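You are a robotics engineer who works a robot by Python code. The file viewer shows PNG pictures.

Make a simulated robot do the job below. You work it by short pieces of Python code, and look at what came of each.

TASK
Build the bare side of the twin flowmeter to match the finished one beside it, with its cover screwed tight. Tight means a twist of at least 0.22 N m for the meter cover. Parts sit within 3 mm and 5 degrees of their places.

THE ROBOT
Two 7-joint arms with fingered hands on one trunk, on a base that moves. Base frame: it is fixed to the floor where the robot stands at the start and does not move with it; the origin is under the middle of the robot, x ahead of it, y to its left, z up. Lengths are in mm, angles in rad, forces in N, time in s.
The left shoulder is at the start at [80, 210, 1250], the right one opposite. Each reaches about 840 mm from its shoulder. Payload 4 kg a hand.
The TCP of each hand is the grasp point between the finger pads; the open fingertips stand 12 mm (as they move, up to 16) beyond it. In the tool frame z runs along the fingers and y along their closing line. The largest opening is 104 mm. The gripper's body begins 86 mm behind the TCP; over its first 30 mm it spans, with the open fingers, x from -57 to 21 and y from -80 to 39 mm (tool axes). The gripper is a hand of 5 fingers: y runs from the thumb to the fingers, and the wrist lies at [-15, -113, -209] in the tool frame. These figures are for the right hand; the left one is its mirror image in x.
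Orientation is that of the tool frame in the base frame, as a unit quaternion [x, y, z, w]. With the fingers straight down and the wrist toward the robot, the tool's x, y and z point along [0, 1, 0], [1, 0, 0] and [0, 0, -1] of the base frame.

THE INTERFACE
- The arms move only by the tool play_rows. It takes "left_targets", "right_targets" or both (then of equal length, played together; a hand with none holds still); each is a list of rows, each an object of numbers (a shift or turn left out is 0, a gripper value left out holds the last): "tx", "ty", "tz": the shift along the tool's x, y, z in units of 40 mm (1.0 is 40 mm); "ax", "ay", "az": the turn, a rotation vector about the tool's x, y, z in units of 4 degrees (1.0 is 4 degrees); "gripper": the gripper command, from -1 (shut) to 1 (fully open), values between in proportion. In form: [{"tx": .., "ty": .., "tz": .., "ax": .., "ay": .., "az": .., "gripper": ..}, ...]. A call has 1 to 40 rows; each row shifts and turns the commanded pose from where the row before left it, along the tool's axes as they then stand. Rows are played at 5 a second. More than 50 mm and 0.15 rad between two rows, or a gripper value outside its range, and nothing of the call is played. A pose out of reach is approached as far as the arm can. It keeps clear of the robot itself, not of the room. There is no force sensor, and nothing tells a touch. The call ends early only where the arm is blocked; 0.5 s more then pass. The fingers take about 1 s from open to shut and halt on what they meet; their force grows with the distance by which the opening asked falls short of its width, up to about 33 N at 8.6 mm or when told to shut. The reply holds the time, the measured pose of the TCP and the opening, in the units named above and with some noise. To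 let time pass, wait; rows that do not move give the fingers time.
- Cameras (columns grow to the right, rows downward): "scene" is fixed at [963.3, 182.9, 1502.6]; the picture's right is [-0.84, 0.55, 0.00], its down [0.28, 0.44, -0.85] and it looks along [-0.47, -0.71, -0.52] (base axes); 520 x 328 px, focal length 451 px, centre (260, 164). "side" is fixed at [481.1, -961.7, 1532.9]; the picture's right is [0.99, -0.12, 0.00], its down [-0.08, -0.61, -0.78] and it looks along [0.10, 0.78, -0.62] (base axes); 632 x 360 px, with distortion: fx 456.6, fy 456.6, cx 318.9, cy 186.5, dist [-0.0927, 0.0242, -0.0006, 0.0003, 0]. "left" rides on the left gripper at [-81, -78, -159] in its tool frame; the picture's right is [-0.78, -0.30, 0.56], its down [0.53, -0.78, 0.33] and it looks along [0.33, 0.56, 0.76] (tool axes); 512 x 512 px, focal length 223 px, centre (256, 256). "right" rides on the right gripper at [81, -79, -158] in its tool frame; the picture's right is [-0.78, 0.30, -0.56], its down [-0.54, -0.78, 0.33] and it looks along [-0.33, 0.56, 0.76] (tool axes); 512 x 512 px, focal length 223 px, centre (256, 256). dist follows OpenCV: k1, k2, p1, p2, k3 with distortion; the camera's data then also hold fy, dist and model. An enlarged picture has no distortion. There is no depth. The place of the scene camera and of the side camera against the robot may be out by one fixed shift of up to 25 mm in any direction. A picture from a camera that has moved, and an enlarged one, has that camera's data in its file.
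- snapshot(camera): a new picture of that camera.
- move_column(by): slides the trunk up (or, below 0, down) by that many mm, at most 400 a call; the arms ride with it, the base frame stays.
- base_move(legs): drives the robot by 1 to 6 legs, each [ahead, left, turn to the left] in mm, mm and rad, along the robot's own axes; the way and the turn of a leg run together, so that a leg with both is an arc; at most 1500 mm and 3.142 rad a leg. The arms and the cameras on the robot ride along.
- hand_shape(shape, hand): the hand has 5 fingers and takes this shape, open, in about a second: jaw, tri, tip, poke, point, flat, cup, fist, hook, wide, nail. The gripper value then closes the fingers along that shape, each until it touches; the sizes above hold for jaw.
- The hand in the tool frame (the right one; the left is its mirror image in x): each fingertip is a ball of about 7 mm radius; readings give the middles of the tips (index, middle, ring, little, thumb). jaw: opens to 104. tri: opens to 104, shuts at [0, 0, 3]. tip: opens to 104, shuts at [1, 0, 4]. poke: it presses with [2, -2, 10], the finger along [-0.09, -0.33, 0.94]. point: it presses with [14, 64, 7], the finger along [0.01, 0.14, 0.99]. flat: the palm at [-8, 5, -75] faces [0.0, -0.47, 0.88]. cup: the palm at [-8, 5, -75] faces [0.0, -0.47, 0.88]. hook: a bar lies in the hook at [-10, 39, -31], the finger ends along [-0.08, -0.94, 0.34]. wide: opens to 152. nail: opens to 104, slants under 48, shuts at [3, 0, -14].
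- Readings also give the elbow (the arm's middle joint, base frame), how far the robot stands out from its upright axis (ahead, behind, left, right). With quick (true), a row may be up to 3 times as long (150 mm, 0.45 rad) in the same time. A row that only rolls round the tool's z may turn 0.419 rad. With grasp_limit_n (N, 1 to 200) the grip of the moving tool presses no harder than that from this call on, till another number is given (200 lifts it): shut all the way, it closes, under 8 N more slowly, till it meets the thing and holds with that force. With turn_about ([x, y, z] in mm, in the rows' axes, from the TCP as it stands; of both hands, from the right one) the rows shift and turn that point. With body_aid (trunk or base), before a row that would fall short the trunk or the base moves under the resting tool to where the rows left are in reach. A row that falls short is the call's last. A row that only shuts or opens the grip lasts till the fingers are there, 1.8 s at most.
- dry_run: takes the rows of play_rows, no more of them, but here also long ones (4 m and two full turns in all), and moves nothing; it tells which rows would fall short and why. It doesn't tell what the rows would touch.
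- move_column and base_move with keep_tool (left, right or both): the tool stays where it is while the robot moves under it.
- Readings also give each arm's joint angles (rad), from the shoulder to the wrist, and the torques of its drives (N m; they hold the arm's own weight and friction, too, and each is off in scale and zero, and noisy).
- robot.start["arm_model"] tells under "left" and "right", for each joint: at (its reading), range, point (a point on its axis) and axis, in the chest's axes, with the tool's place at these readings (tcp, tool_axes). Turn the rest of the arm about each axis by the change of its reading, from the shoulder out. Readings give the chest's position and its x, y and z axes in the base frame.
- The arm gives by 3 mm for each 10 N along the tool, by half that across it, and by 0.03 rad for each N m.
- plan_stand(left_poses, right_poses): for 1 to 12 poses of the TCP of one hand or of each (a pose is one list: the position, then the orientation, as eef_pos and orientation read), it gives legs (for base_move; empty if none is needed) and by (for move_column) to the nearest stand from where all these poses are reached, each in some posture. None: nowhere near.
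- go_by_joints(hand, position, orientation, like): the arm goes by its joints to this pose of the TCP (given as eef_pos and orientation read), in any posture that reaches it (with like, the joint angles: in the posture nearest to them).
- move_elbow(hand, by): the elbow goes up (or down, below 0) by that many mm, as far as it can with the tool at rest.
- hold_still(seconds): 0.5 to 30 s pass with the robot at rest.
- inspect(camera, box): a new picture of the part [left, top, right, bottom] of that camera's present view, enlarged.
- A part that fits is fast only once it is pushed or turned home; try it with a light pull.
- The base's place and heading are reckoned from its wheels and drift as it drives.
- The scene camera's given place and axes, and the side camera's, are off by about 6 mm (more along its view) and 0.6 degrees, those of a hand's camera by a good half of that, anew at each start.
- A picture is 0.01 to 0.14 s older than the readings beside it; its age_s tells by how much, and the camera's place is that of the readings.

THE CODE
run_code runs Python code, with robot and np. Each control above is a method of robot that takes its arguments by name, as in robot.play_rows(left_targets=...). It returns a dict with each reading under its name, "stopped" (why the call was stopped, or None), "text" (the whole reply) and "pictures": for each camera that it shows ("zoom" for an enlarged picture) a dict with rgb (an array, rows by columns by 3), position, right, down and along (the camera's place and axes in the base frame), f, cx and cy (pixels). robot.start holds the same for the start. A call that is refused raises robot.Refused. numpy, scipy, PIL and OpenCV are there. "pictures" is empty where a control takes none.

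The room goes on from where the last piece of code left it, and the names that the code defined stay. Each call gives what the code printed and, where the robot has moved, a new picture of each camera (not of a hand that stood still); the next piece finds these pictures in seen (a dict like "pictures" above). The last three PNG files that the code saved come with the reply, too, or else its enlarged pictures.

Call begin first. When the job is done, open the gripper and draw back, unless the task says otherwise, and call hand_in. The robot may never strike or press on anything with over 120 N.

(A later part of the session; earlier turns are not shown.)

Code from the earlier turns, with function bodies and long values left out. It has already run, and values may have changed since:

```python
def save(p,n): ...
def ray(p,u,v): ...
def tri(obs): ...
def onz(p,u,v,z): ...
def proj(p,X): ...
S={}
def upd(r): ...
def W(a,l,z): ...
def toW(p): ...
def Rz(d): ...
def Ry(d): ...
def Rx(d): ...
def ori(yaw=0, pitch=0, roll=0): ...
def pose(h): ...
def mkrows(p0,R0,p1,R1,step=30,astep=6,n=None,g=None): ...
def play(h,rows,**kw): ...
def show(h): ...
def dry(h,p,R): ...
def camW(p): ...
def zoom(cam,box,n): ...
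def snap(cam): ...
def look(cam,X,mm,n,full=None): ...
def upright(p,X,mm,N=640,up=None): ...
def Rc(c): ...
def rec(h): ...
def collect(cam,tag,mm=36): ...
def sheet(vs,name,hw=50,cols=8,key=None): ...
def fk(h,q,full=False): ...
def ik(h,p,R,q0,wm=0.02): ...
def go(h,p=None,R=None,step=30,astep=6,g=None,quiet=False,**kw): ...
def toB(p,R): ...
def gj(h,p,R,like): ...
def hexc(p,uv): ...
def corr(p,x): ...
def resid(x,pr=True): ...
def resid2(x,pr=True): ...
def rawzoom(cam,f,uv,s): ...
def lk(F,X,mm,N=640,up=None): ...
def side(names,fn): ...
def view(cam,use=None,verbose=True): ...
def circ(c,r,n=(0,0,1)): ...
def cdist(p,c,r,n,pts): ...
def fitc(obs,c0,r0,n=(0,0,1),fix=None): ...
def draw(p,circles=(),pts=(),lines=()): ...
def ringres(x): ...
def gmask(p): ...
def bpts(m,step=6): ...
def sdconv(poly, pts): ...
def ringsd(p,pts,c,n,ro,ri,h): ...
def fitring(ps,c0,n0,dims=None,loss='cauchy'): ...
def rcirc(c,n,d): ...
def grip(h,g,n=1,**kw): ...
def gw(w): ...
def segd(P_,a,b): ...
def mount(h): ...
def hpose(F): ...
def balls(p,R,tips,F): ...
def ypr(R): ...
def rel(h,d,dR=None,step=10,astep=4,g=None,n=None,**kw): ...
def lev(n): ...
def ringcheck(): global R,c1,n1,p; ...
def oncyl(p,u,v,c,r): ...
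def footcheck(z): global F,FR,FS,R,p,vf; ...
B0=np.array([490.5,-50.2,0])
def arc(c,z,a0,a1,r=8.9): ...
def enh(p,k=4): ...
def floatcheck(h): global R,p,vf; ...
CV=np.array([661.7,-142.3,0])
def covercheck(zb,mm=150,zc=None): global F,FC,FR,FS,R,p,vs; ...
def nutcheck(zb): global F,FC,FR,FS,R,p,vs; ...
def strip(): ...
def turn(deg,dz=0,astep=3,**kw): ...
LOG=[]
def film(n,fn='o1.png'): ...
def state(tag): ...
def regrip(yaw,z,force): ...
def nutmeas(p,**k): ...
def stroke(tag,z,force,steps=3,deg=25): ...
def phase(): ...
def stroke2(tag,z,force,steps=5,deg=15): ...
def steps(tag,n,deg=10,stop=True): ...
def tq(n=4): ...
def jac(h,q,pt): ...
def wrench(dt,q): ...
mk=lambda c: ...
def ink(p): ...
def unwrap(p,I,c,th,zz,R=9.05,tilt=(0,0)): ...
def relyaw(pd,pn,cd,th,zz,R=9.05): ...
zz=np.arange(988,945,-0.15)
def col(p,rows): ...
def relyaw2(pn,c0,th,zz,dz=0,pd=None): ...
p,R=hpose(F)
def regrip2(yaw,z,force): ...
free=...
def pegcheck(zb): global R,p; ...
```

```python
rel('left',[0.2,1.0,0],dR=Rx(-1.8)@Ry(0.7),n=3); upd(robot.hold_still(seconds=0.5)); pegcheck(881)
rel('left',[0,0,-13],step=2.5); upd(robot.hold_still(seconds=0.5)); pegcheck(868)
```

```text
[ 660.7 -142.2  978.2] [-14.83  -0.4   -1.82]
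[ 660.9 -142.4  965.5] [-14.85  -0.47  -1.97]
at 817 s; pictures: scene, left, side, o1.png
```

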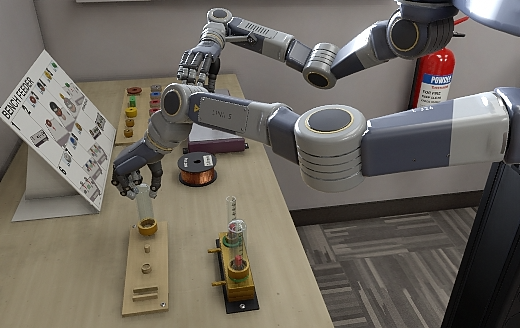

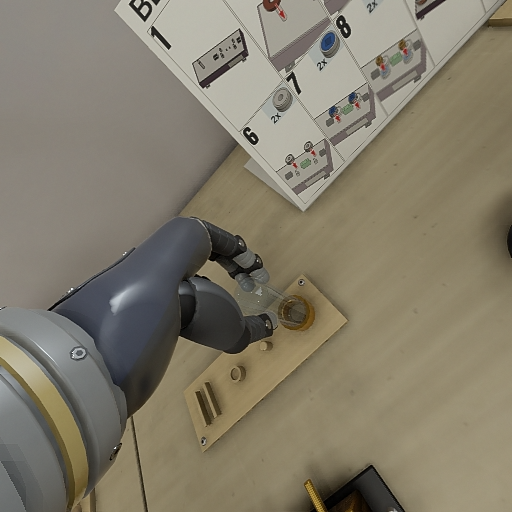

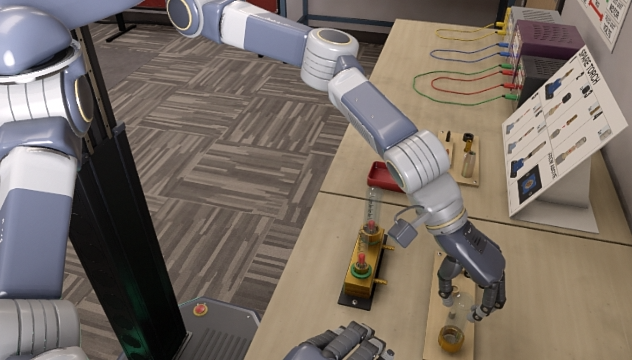

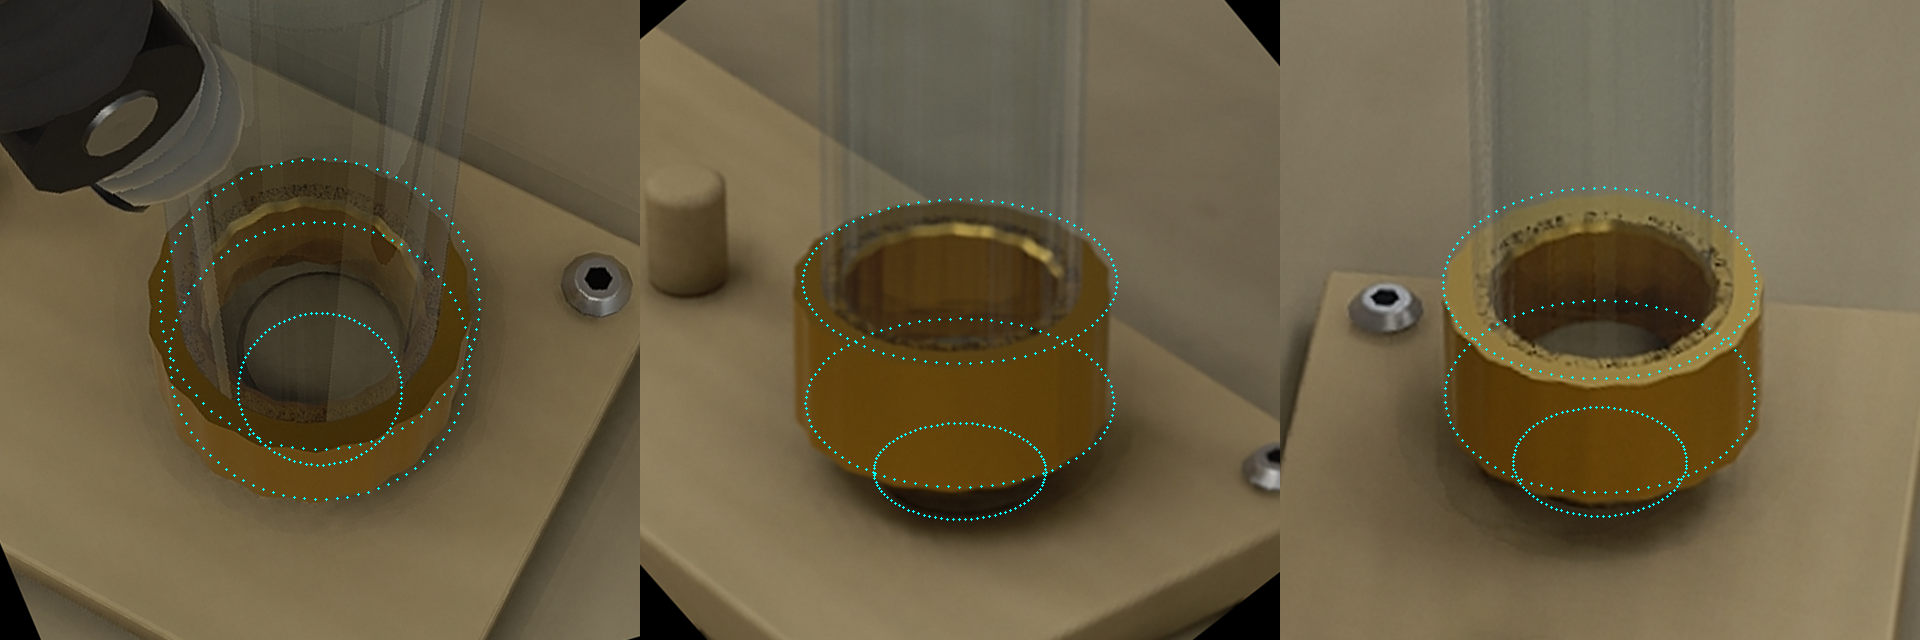

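```python
rel('left',[0.7,-0.7,-2],n=1); rel('left',[0,0,-8.7],step=2); upd(robot.hold_still(seconds=0.5))
grip('left',gw(54),3); rel('left',[0,0,100],step=12)
side([lk(view('left',verbose=False),CV+[0,0,915],150),lk(view('scene',verbose=False),CV+[0,0,915],150)],'o1.png')
go('left',[540,-60,1100],ori(-10,15),step=20,astep=4,g=gw(30))
def tubeyaw():
    go('left',[B0[0]-40,B0[1]+50,1080],ori(-10,42),step=20,astep=4,quiet=True); upd(robot.hold_still(seconds=0.7))
    F=view('left',verbose=False); v=lk(F,B0+[0,0,965],60,N=900); print('tube yaw, lateral, dz, tilt',relyaw2(v,[490,-50.3],np.arange(115,240,1.),zz)); return F,v
F,v=tubeyaw()
go('right',[540,-320,1075],ori(70,35))
```

```text
left W [ 540.7  -58.7 1098.6] ypr [-9.98 15.22 -0.05] w 29.2 q [0.185, 1.644, -1.553, 1.665, 0.75, -1.367, 1.396] elb [ 369.  289. 1269.]
tube yaw, lateral, dz, tilt (array([-5.5 , -0.26, -0.35, -0.09]), np.float64(52.6))
right W [ 540.5 -318.8 1077. ] ypr [ 6.970e+01  3.493e+01 -5.000e-02] w 103.7 q [0.986, 1.052, -0.709, 0.979, 1.901, -1.686, -1.321] elb [ 209. -427. 1087.]
at 829 s; pictures: scene, right, left, side, o1.png
```

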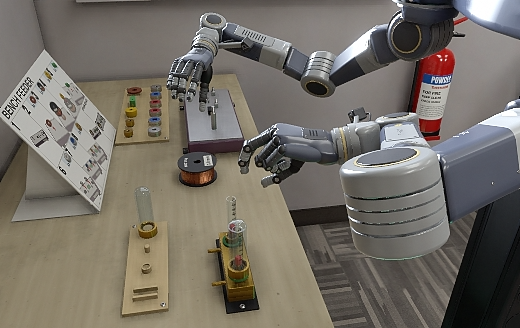

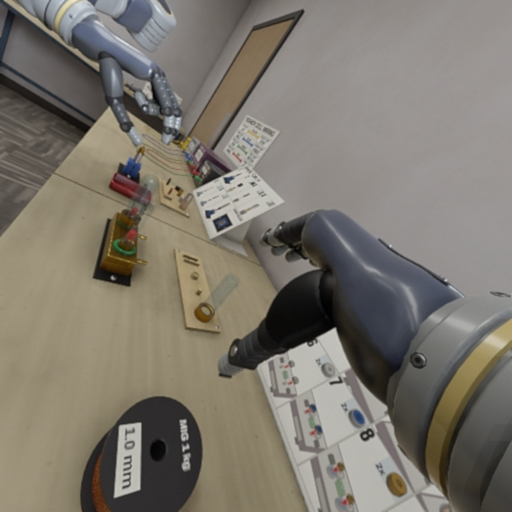

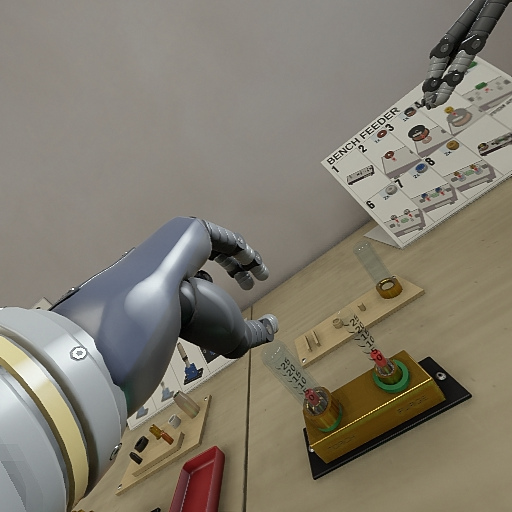

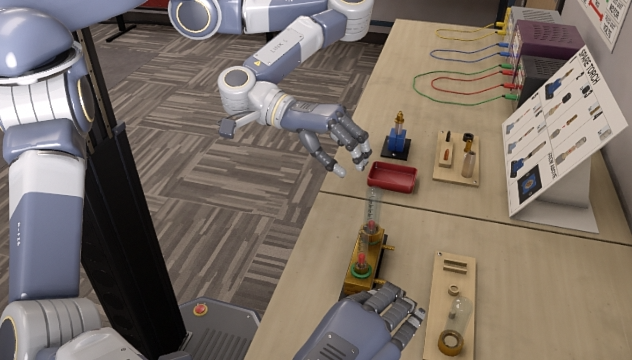

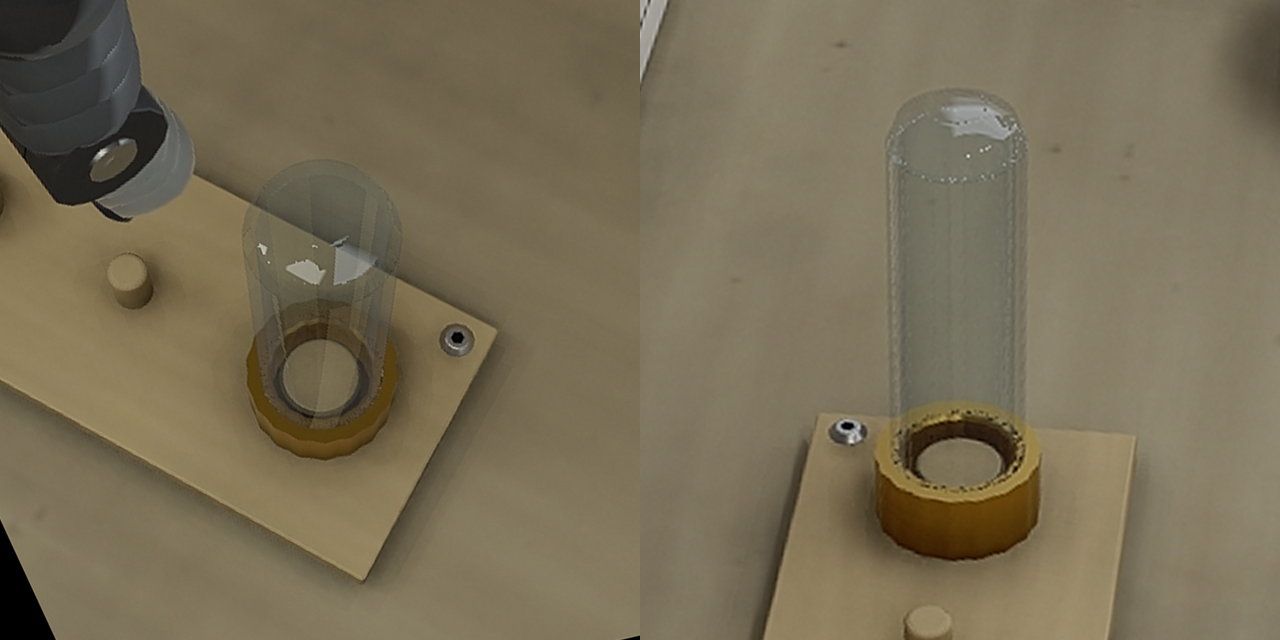

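```python
def twist_tube(d):
    go('left',[480,-40,1090],ori(-5,15),step=20,astep=4,quiet=True,g=gw(40))
    go('left',[489.6,-50.5,1050],ori(-5,0),step=15,astep=4,quiet=True)
    go('left',[489.6,-50.5,1020],ori(-5,0),step=10,quiet=True); upd(robot.hold_still(seconds=0.5))
    tgt=np.array([489.6,-50.5,977])
    p,R=hpose(view('left',verbose=False)); rel('left',tgt-p,step=8); upd(robot.hold_still(seconds=0.5))
    p,R=hpose(view('left',verbose=False)); print(p.round(1)); rel('left',np.r_[(tgt-p)[:2],0],n=2)
    grip('left',gw(26),2); grip('left',-1,1,grasp_limit_n=5); upd(robot.hold_still(seconds=0.7)); print('w',S['left_width'])
    turn(d,0,astep=1.5); upd(robot.hold_still(seconds=0.5))
    grip('left',gw(40),3); rel('left',[0,0,85],step=10)
    go('left',[480,-40,1090],ori(-5,15),step=20,astep=4,quiet=True,g=gw(30))
twist_tube(5.5); F,v=tubeyaw()
side([lk(F,[490,-5,945],210,N=800),lk(view('right'),B0+[0,0,945],130,N=800)],'o1.png')
```

```text
[489.1 -49.7 976.9]
w 8.5
tube yaw, lateral, dz, tilt (array([-1.24,  0.54, -0.17, -0.09]), np.float64(37.0))
right reg ['s1', 's2', 's4'] [ 0.84  0.58 -1.58 -0.   -0.06 -0.03] res [-0.12 -0.1   0.07  0.16  0.05 -0.  ]
at 850 s; pictures: scene, side, o1.png
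```

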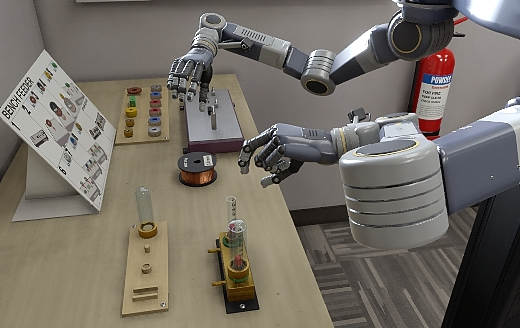

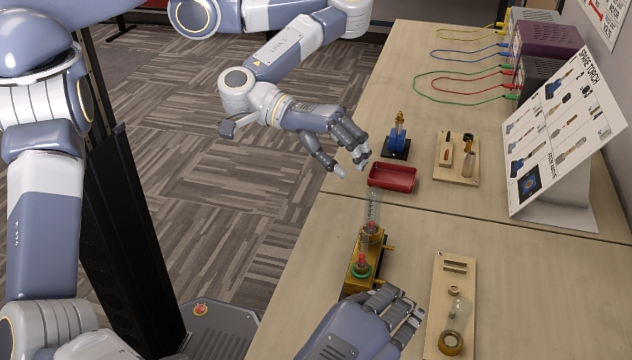

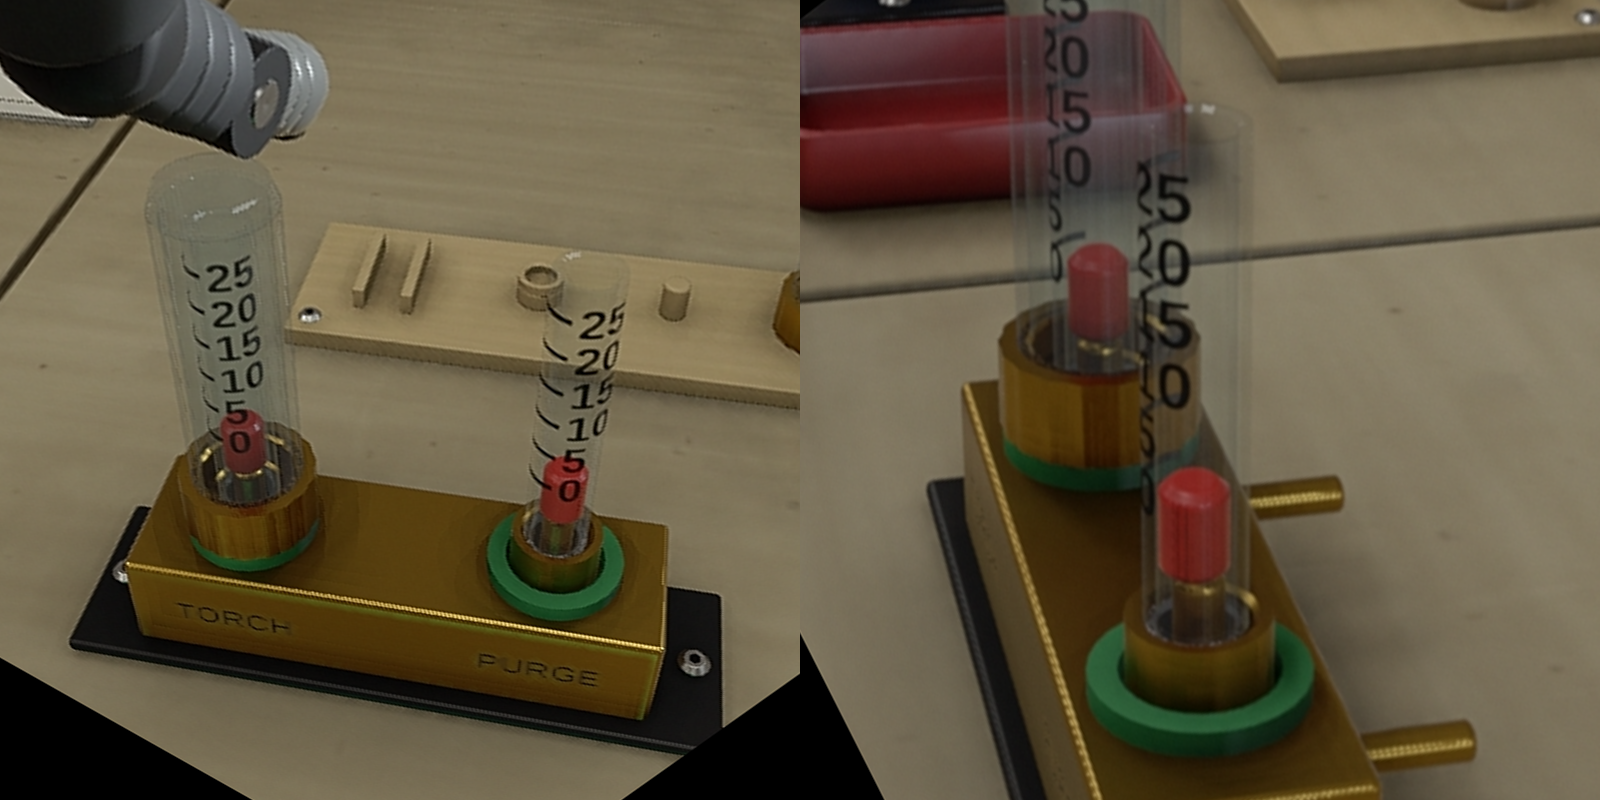

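```python
go('right',[520,-375,1075],ori(70,35))
go('left',[530,-50,1095],ori(-10,15),step=20,astep=4,g=gw(56))
go('left',[661.7,-142.4,1050],ori(-15,0),step=20,astep=4)
go('left',[661.7,-142.4,1000],ori(-15,0),step=10); upd(robot.hold_still(seconds=0.5))
tgt=np.array([661.8,-142.5,955])
p,R=hpose(view('left')); rel('left',tgt-p,step=8); upd(robot.hold_still(seconds=0.5))
p,R=hpose(view('left')); print(p.round(1),ypr(R))
if np.linalg.norm((tgt-p)[:2])>0.6: rel('left',np.r_[(tgt-p)[:2],0],n=2)
grip('left',gw(40),2)
grip('left',-1,1,grasp_limit_n=7); upd(robot.hold_still(seconds=0.7)); grip('left',-1,2,grasp_limit_n=12); show('left')
assert 20<S['left_width']<29
rel('left',[0,0,28],step=4)
go('left',[655,-135,1060],ori(-15,0),step=12)
go('left',[600,-100,1120],ori(-18,0),step=15,astep=3)
go('left',[490.3,-50.2,1120],ori(-20,0),step=12,astep=3)
go('right',[540,-320,1075],ori(70,35))
go('left',[490.2,-50.2,1102],ori(-20,0),step=6); upd(robot.hold_still(seconds=0.7)); covercheck(1003.5)
```

```text
right W [ 519.9 -374.7 1073.3] ypr [69.75 35.11  0.13] w 103.7 q [1.042, 1.107, -0.695, 0.827, 1.92, -1.805, -1.429] elb [ 205. -443. 1104.]
left W [ 531.2  -49.6 1095.5] ypr [-10.24  15.32  -0.07] w 53.5 q [0.216, 1.646, -1.567, 1.721, 0.745, -1.37, 1.426] elb [ 365.  301. 1270.]
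left W [ 660.7 -142.8 1049.4] ypr [-14.53  -0.     0.  ] w 53.2 q [-0.302, 1.56, -1.471, 0.569, 1.079, -1.094, 0.702] elb [ 374.  143. 1246.]
left W [ 662.9 -143.3 1001. ] ypr [-15.14  -0.16   0.2 ] w 53.2 q [-0.309, 1.491, -1.529, 0.545, 1.086, -1.002, 0.716] elb [ 372.  139. 1223.]
left reg ['s1', 's2', 's4'] [-0.08  0.11 -0.81 -0.11 -0.05  0.04] res [-0.03  0.1   0.1  -0.05 -0.05 -0.03]
left reg ['s1', 's2'] [-0.17 -1.23  0.32  0.08 -0.01 -0.03] res [ 0.02 -0.   -0.02 -0.02]
[ 661.1 -142.3  954.8] [-15.17  -0.13   0.16]
left W [ 661.3 -142.1  954.9] ypr [-15.14  -0.16   0.2 ] w 25.4 q [-0.321, 1.408, -1.534, 0.515, 1.037, -0.927, 0.737] elb [ 366.  135. 1200.]
left W [ 654.1 -135.  1060. ] ypr [-15.04  -0.     0.26] w 25.3 q [-0.248, 1.569, -1.457, 0.663, 1.068, -1.129, 0.721] elb [ 377.  158. 1253.]
left W [ 602.1  -99.2 1120.8] ypr [-17.81   0.36  -0.04] w 23.3 q [-0.019, 1.67, -1.438, 1.082, 1.126, -1.274, 0.833] elb [ 381.  227. 1280.]
left W [ 488.1  -50.6 1119.1] ypr [-20.17  -0.56  -0.14] w 24.4 q [0.239, 1.705, -1.4, 1.649, 1.159, -1.415, 1.08] elb [ 364.  299. 1284.]
right W [ 539.7 -319.3 1073.1] ypr [70.   34.93 -0.14] w 103.7 q [0.993, 1.051, -0.731, 0.974, 1.915, -1.677, -1.339] elb [ 208. -427. 1092.]
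left W [ 491.6  -49.9 1102.9] ypr [-20.17   0.36  -0.03] w 24.2 q [0.244, 1.667, -1.435, 1.669, 1.101, -1.384, 1.101] elb [ 362.  302. 1278.]
hand [ 491.1  -49.3 1102.7] [-20.28   0.32  -0.07] w 24.2 tq [-0.62, 12.38, 6.65, -0.21, -0.82, 0.42, 0.08]
at 876 s; pictures: scene, right, left, side, o1.png
```

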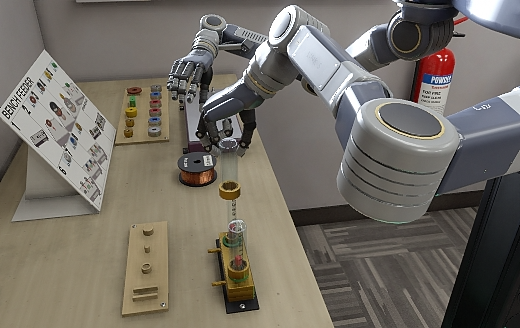

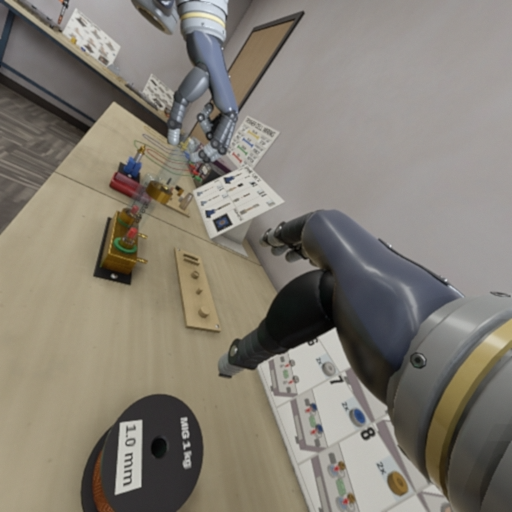

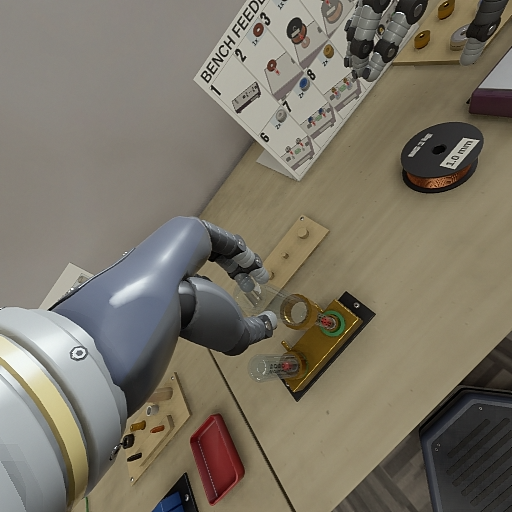

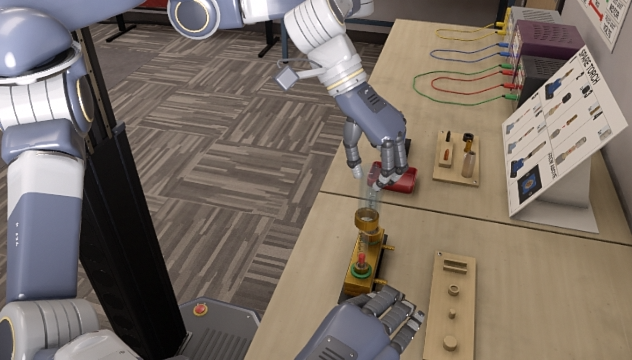

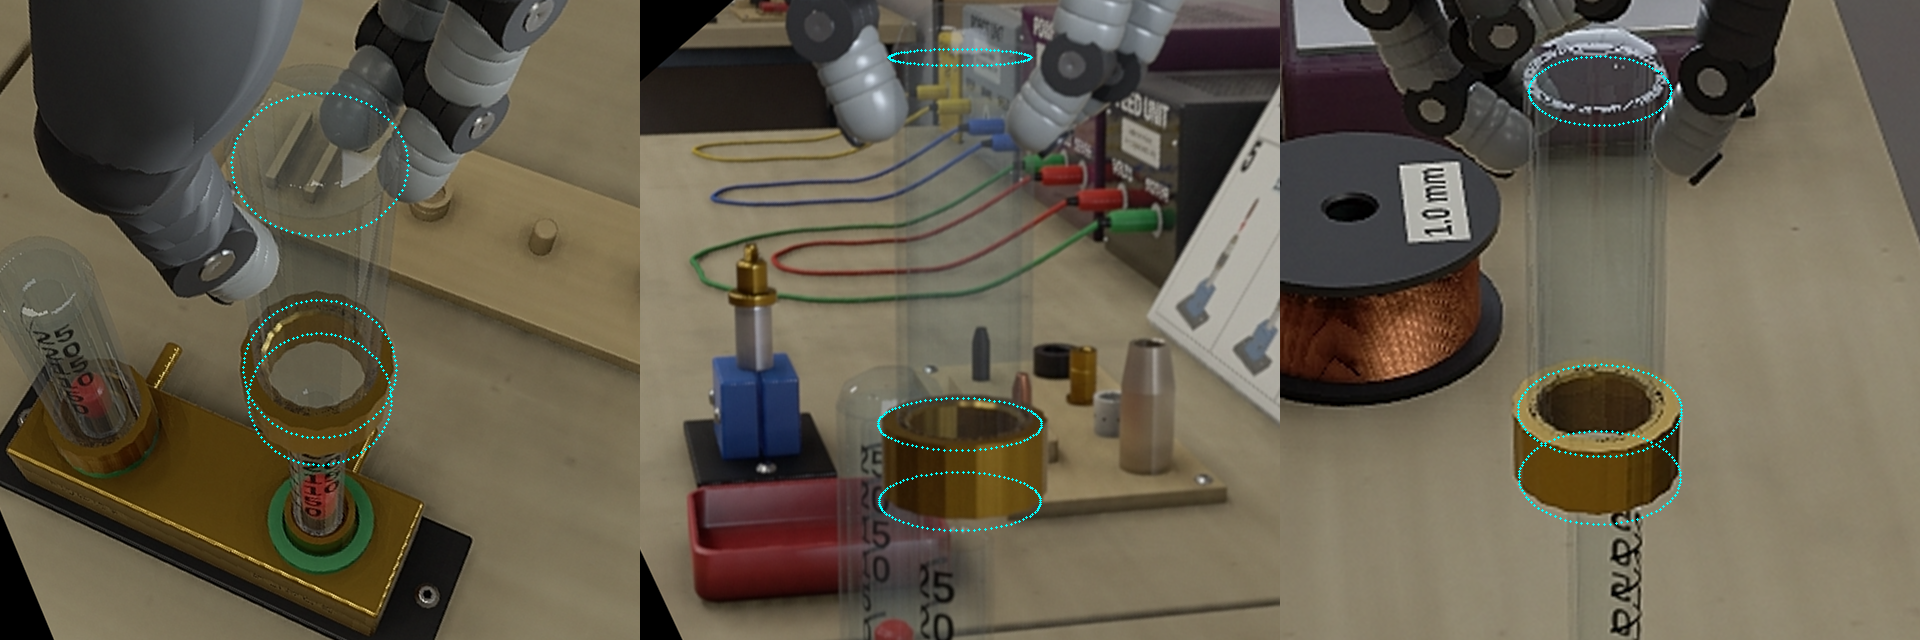

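```python
rel('left',[-1.3,-0.9,-2],n=2); rel('left',[0,0,-94.5],step=5); upd(robot.hold_still(seconds=0.7)); nutcheck(908.7)
```

```text
hand [ 490.5  -52.3 1006.7] [-2.028e+01  2.600e-01 -1.000e-02] w 24.2 tq [-0.45, 12.76, 6.51, 1.1, -0.81, 0.33, 0.1]
at 881 s; pictures: scene, left, side, o1.png
```

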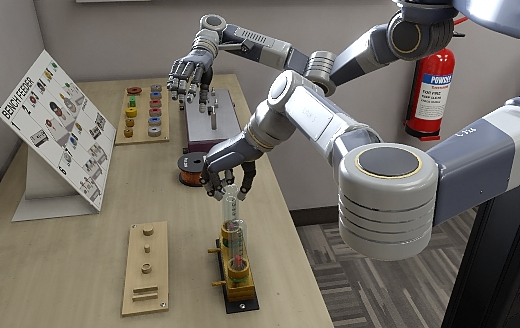

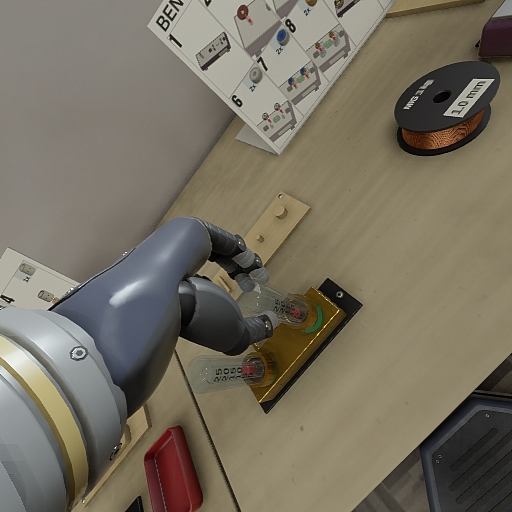

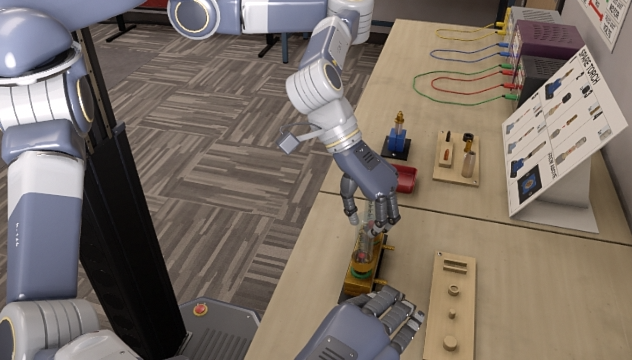

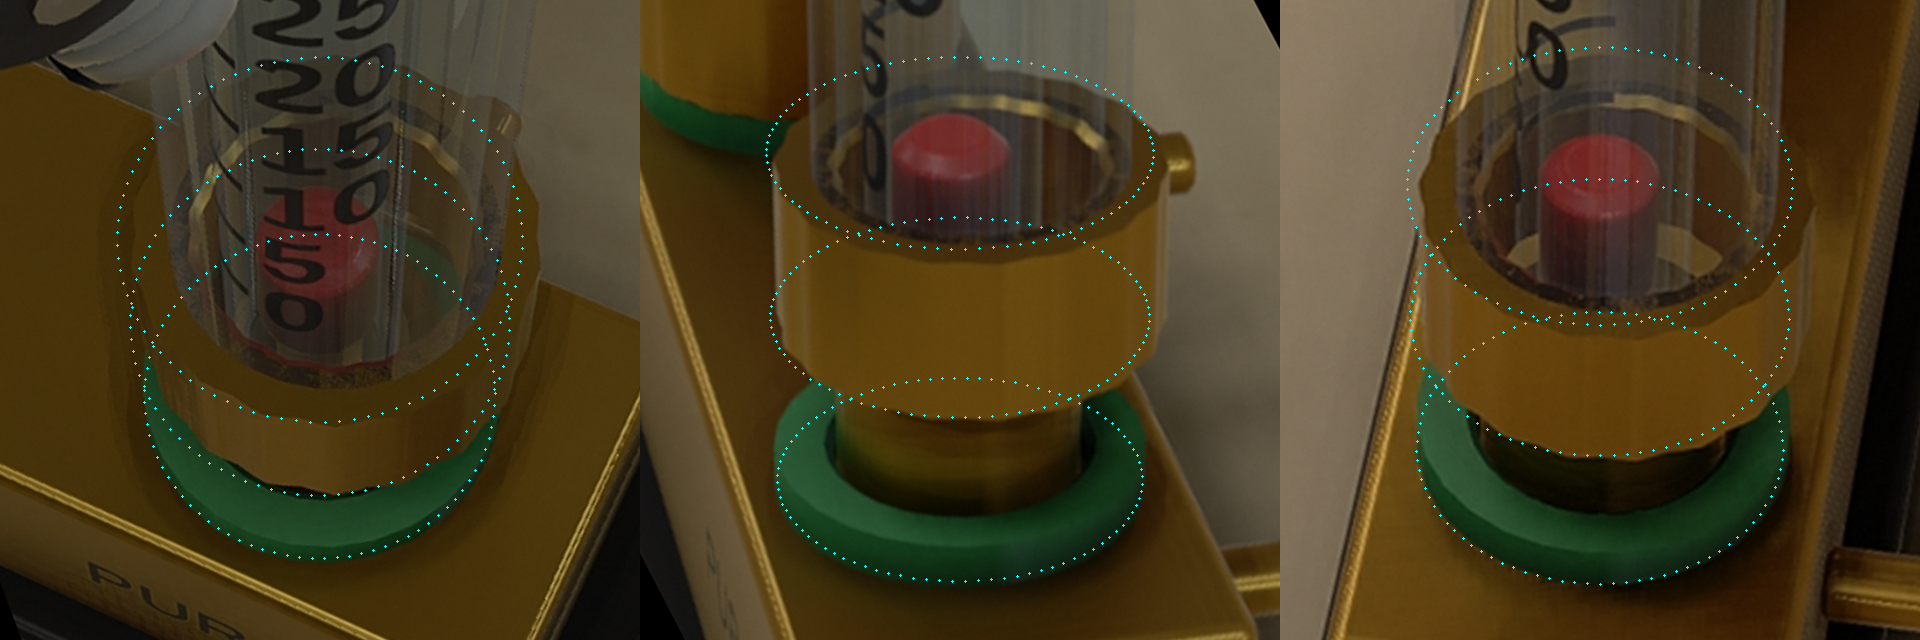

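```python
rel('left',[-1.1,1.3,-1],n=2); rel('left',[0,0,-2],n=1); upd(robot.hold_still(seconds=0.7)); nutcheck(905.8)
```

```text
hand [ 489.9  -50.  1001.9] [-2.03e+01  4.90e-01  1.00e-02] w 24.2 tq [-0.36, 12.62, 6.78, 0.78, -0.83, 0.31, 0.09]
at 883 s; pictures: scene, left, side, o1.png
```

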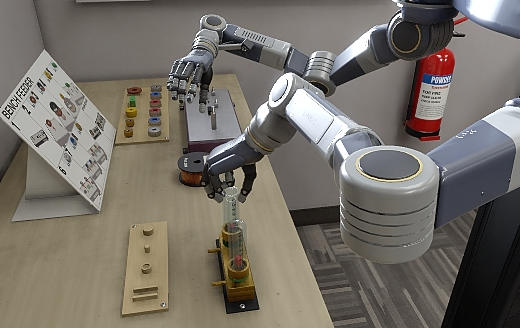

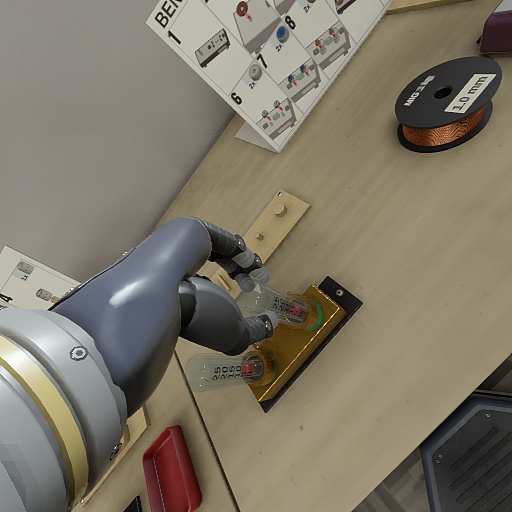

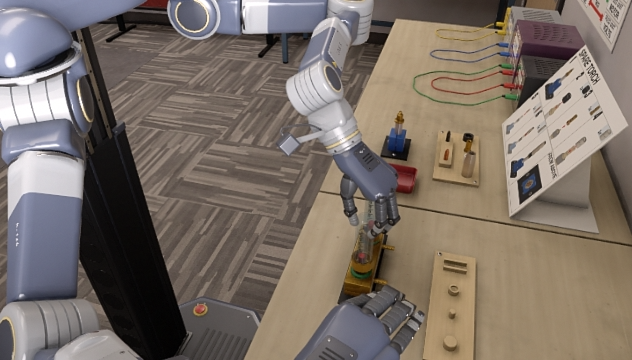

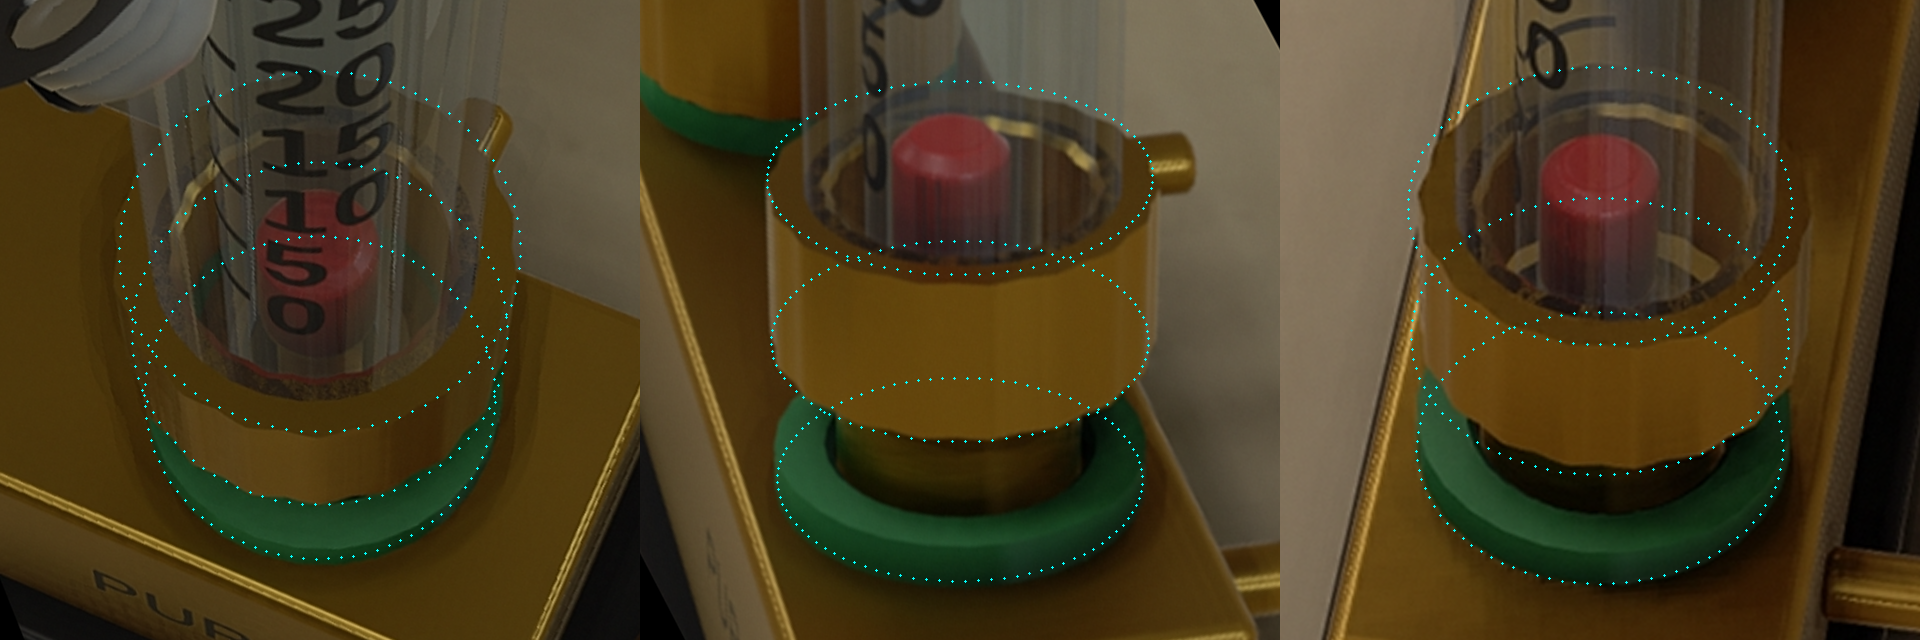

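```python
rel('left',[-0.5,-0.2,-0.7],n=1); rel('left',[0,0,-5],n=4); upd(robot.hold_still(seconds=0.7))
FRs=view('right'); FSs=view('side'); a,b=strip(); z=nutmeas(b,zlo=895,zhi=906); print(z)
if z[0]<902.5:
    rel('left',[0,0,-5],n=4); upd(robot.hold_still(seconds=0.7)); state('seat')
nutcheck(897)
```

```text
right reg ['s1', 's2', 's4'] [ 0.36  0.47 -2.19  0.   -0.06  0.01] res [-0.08 -0.1   0.04  0.16  0.04 -0.01]
side no screws
(np.float64(901.67), np.float64(7.2), np.float64(0.27), np.float64(0.18))
seat [490.7 -51.1 994. ] yaw -20.22 w 23.9 tq [-0.11, 11.01, 4.94, 0.98, -0.14, -0.14, 0.03] nut [897.11, 5.5] [897.95, 7.8, 0.29, 0.11]
hand [489.4 -51.2 994.2] [-20.14   0.45  -0.04] w 23.9 tq [-0.11, 11.01, 4.94, 0.98, -0.14, -0.14, 0.03]
at 887 s; pictures: scene, left, side, o1.png
```

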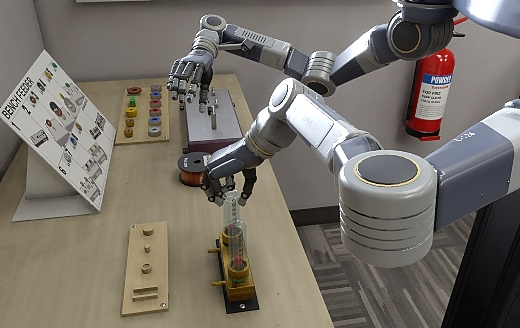

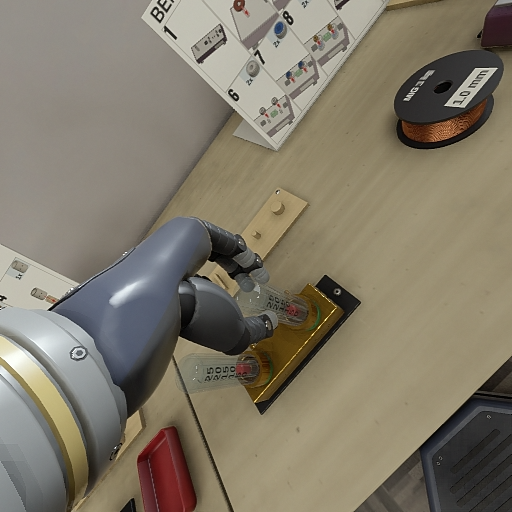

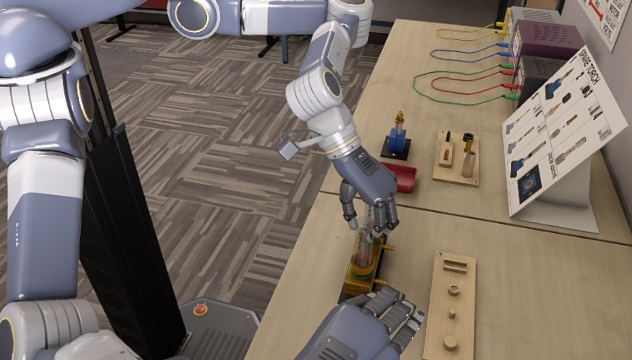

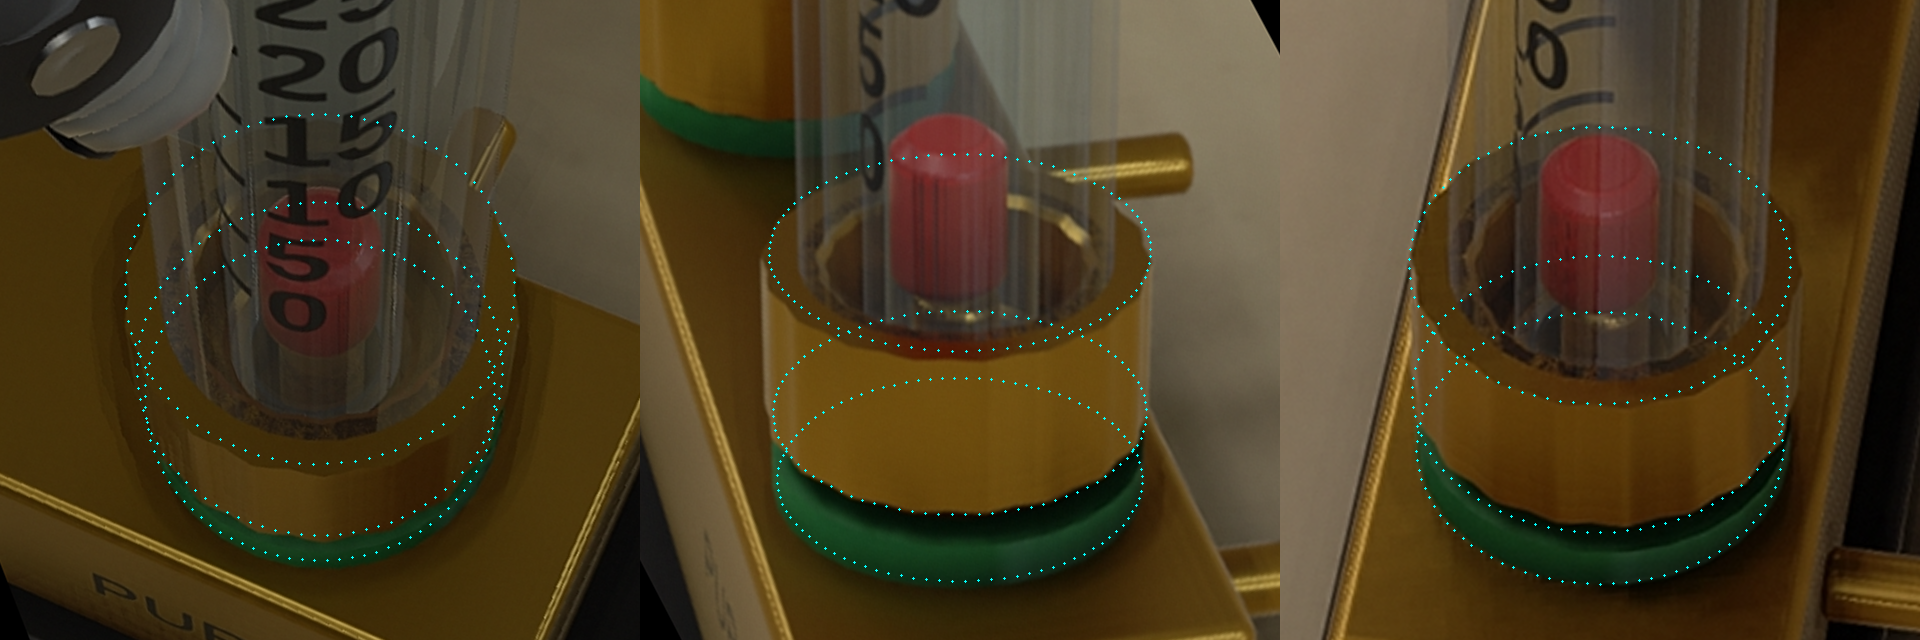

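```python
turn(-35,-0.2,astep=3.5); upd(robot.hold_still(seconds=0.5)); state('t0')
for k in range(14):
    z=nutmeas(LOG[-1][2])[0]
    if z<894.3: break
    regrip(20,990+(z-893.6),14); rel('left',[0,0,-0.8],n=1)
    turn(-75,-0.31,astep=5); upd(robot.hold_still(seconds=0.5)); state('t%d'%(k+1))
    z2=nutmeas(LOG[-1][2])[0]
    if z-z2<0.1: print('not sinking'); break
    if abs(S['left_joint angles'][5])<0.65:
        rel('left',[0,0,1.0],n=1); grip('left',gw(48),3); upd(robot.move_elbow(hand='left',by=-60)); show('left')
film(3)
```

```text
t0 [490.6 -50.7 993.9] yaw -54.52 w 23.9 tq [-1.21, 11.54, 5.82, 1.74, 0.14, 0.56, 0.12] nut [897.0, 11.8] [897.77, 14.2, 0.32, 0.09]
t1 [491.7 -49.9 993.7] yaw -54.74 w 24.9 tq [-0.04, 12.67, 7.08, 0.44, -0.47, 0.82, 0.06] nut [896.72, 17.1] [897.46, 19.2, 0.31, 0.08]
t2 [490.2 -51.1 992.9] yaw -54.86 w 25.6 tq [0.13, 11.52, 6.3, 0.62, -0.37, 0.54, 0.04] nut [896.49, 4.8] [897.19, 6.9, 0.3, 0.1]
t3 [489.4 -48.9 995.6] yaw -55.09 w 21.7 tq [-1.69, 11.55, 7.58, 2.22, 0.4, 1.41, 0.15] nut [896.09, 9.6] [896.86, 12.2, 0.32, 0.1]
t4 [490.5 -49.8 991.4] yaw -54.86 w 22.9 tq [-0.91, 12.69, 7.74, 0.73, -0.23, 1.35, 0.2] nut [895.75, 13.5] [896.52, 15.6, 0.32, 0.08]
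t5 [490.2 -49.5 991.6] yaw -55.09 w 25.7 tq [-1.58, 11.24, 6.63, 1.0, -0.09, 1.2, 0.1] nut [893.57, 19.7] [896.22, 1.8, 0.31, 0.08]
t6 [490.7 -50.8 991.6] yaw -54.74 w 24.2 tq [-0.37, 12.27, 6.64, 0.31, -0.24, 0.78, 0.09] nut [892.58, 6.3] [895.97, 8.2, 0.31, 0.11]
t7 [491.6 -50.2 990.8] yaw -54.63 w 24.6 tq [0.05, 12.82, 7.07, 0.08, -0.43, 0.76, 0.13] nut [892.18, 14.9] [895.65, 17.0, 0.33, 0.09]
t8 [491.  -50.  991.7] yaw -54.97 w 24.6 tq [-1.93, 11.0, 7.35, 2.02, 0.46, 1.21, 0.2] nut [891.93, 1.4] [895.36, 3.3, 0.35, 0.09]
t9 [491.3 -50.1 992.6] yaw -55.09 w 24.9 tq [-0.24, 12.31, 6.97, 0.67, -0.27, 0.7, 0.06] nut [891.66, 9.2] [895.08, 11.0, 0.32, 0.16]
t10 [490.8 -48.5 990.6] yaw -54.63 w 22.1 tq [-1.59, 11.3, 6.43, 1.58, 0.33, 0.91, 0.19] nut [891.31, 16.0] [894.73, 17.7, 0.27, 0.07]
t11 [491.5 -50.1 990.6] yaw -54.52 w 24.5 tq [0.13, 11.98, 6.27, 0.01, -0.31, 0.57, 0.06] nut [891.08, 3.7] [894.55, 5.4, 0.22, 0.1]
t12 [489.2 -49.1 990.6] yaw -54.63 w 24.3 tq [0.1, 12.27, 6.52, -0.42, -0.48, 0.65, 0.04] nut [890.8, 11.4] [894.36, 13.3, 0.29, 0.16]
t13 [491.4 -48.9 990.3] yaw -54.74 w 23.9 tq [0.04, 12.76, 6.96, -0.58, -0.5, 0.94, 0.1] nut [890.53, 18.4] [893.83, 0.3, 0.5, 0.21]
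at 1072 s; pictures: scene, left, side, o1.png
```

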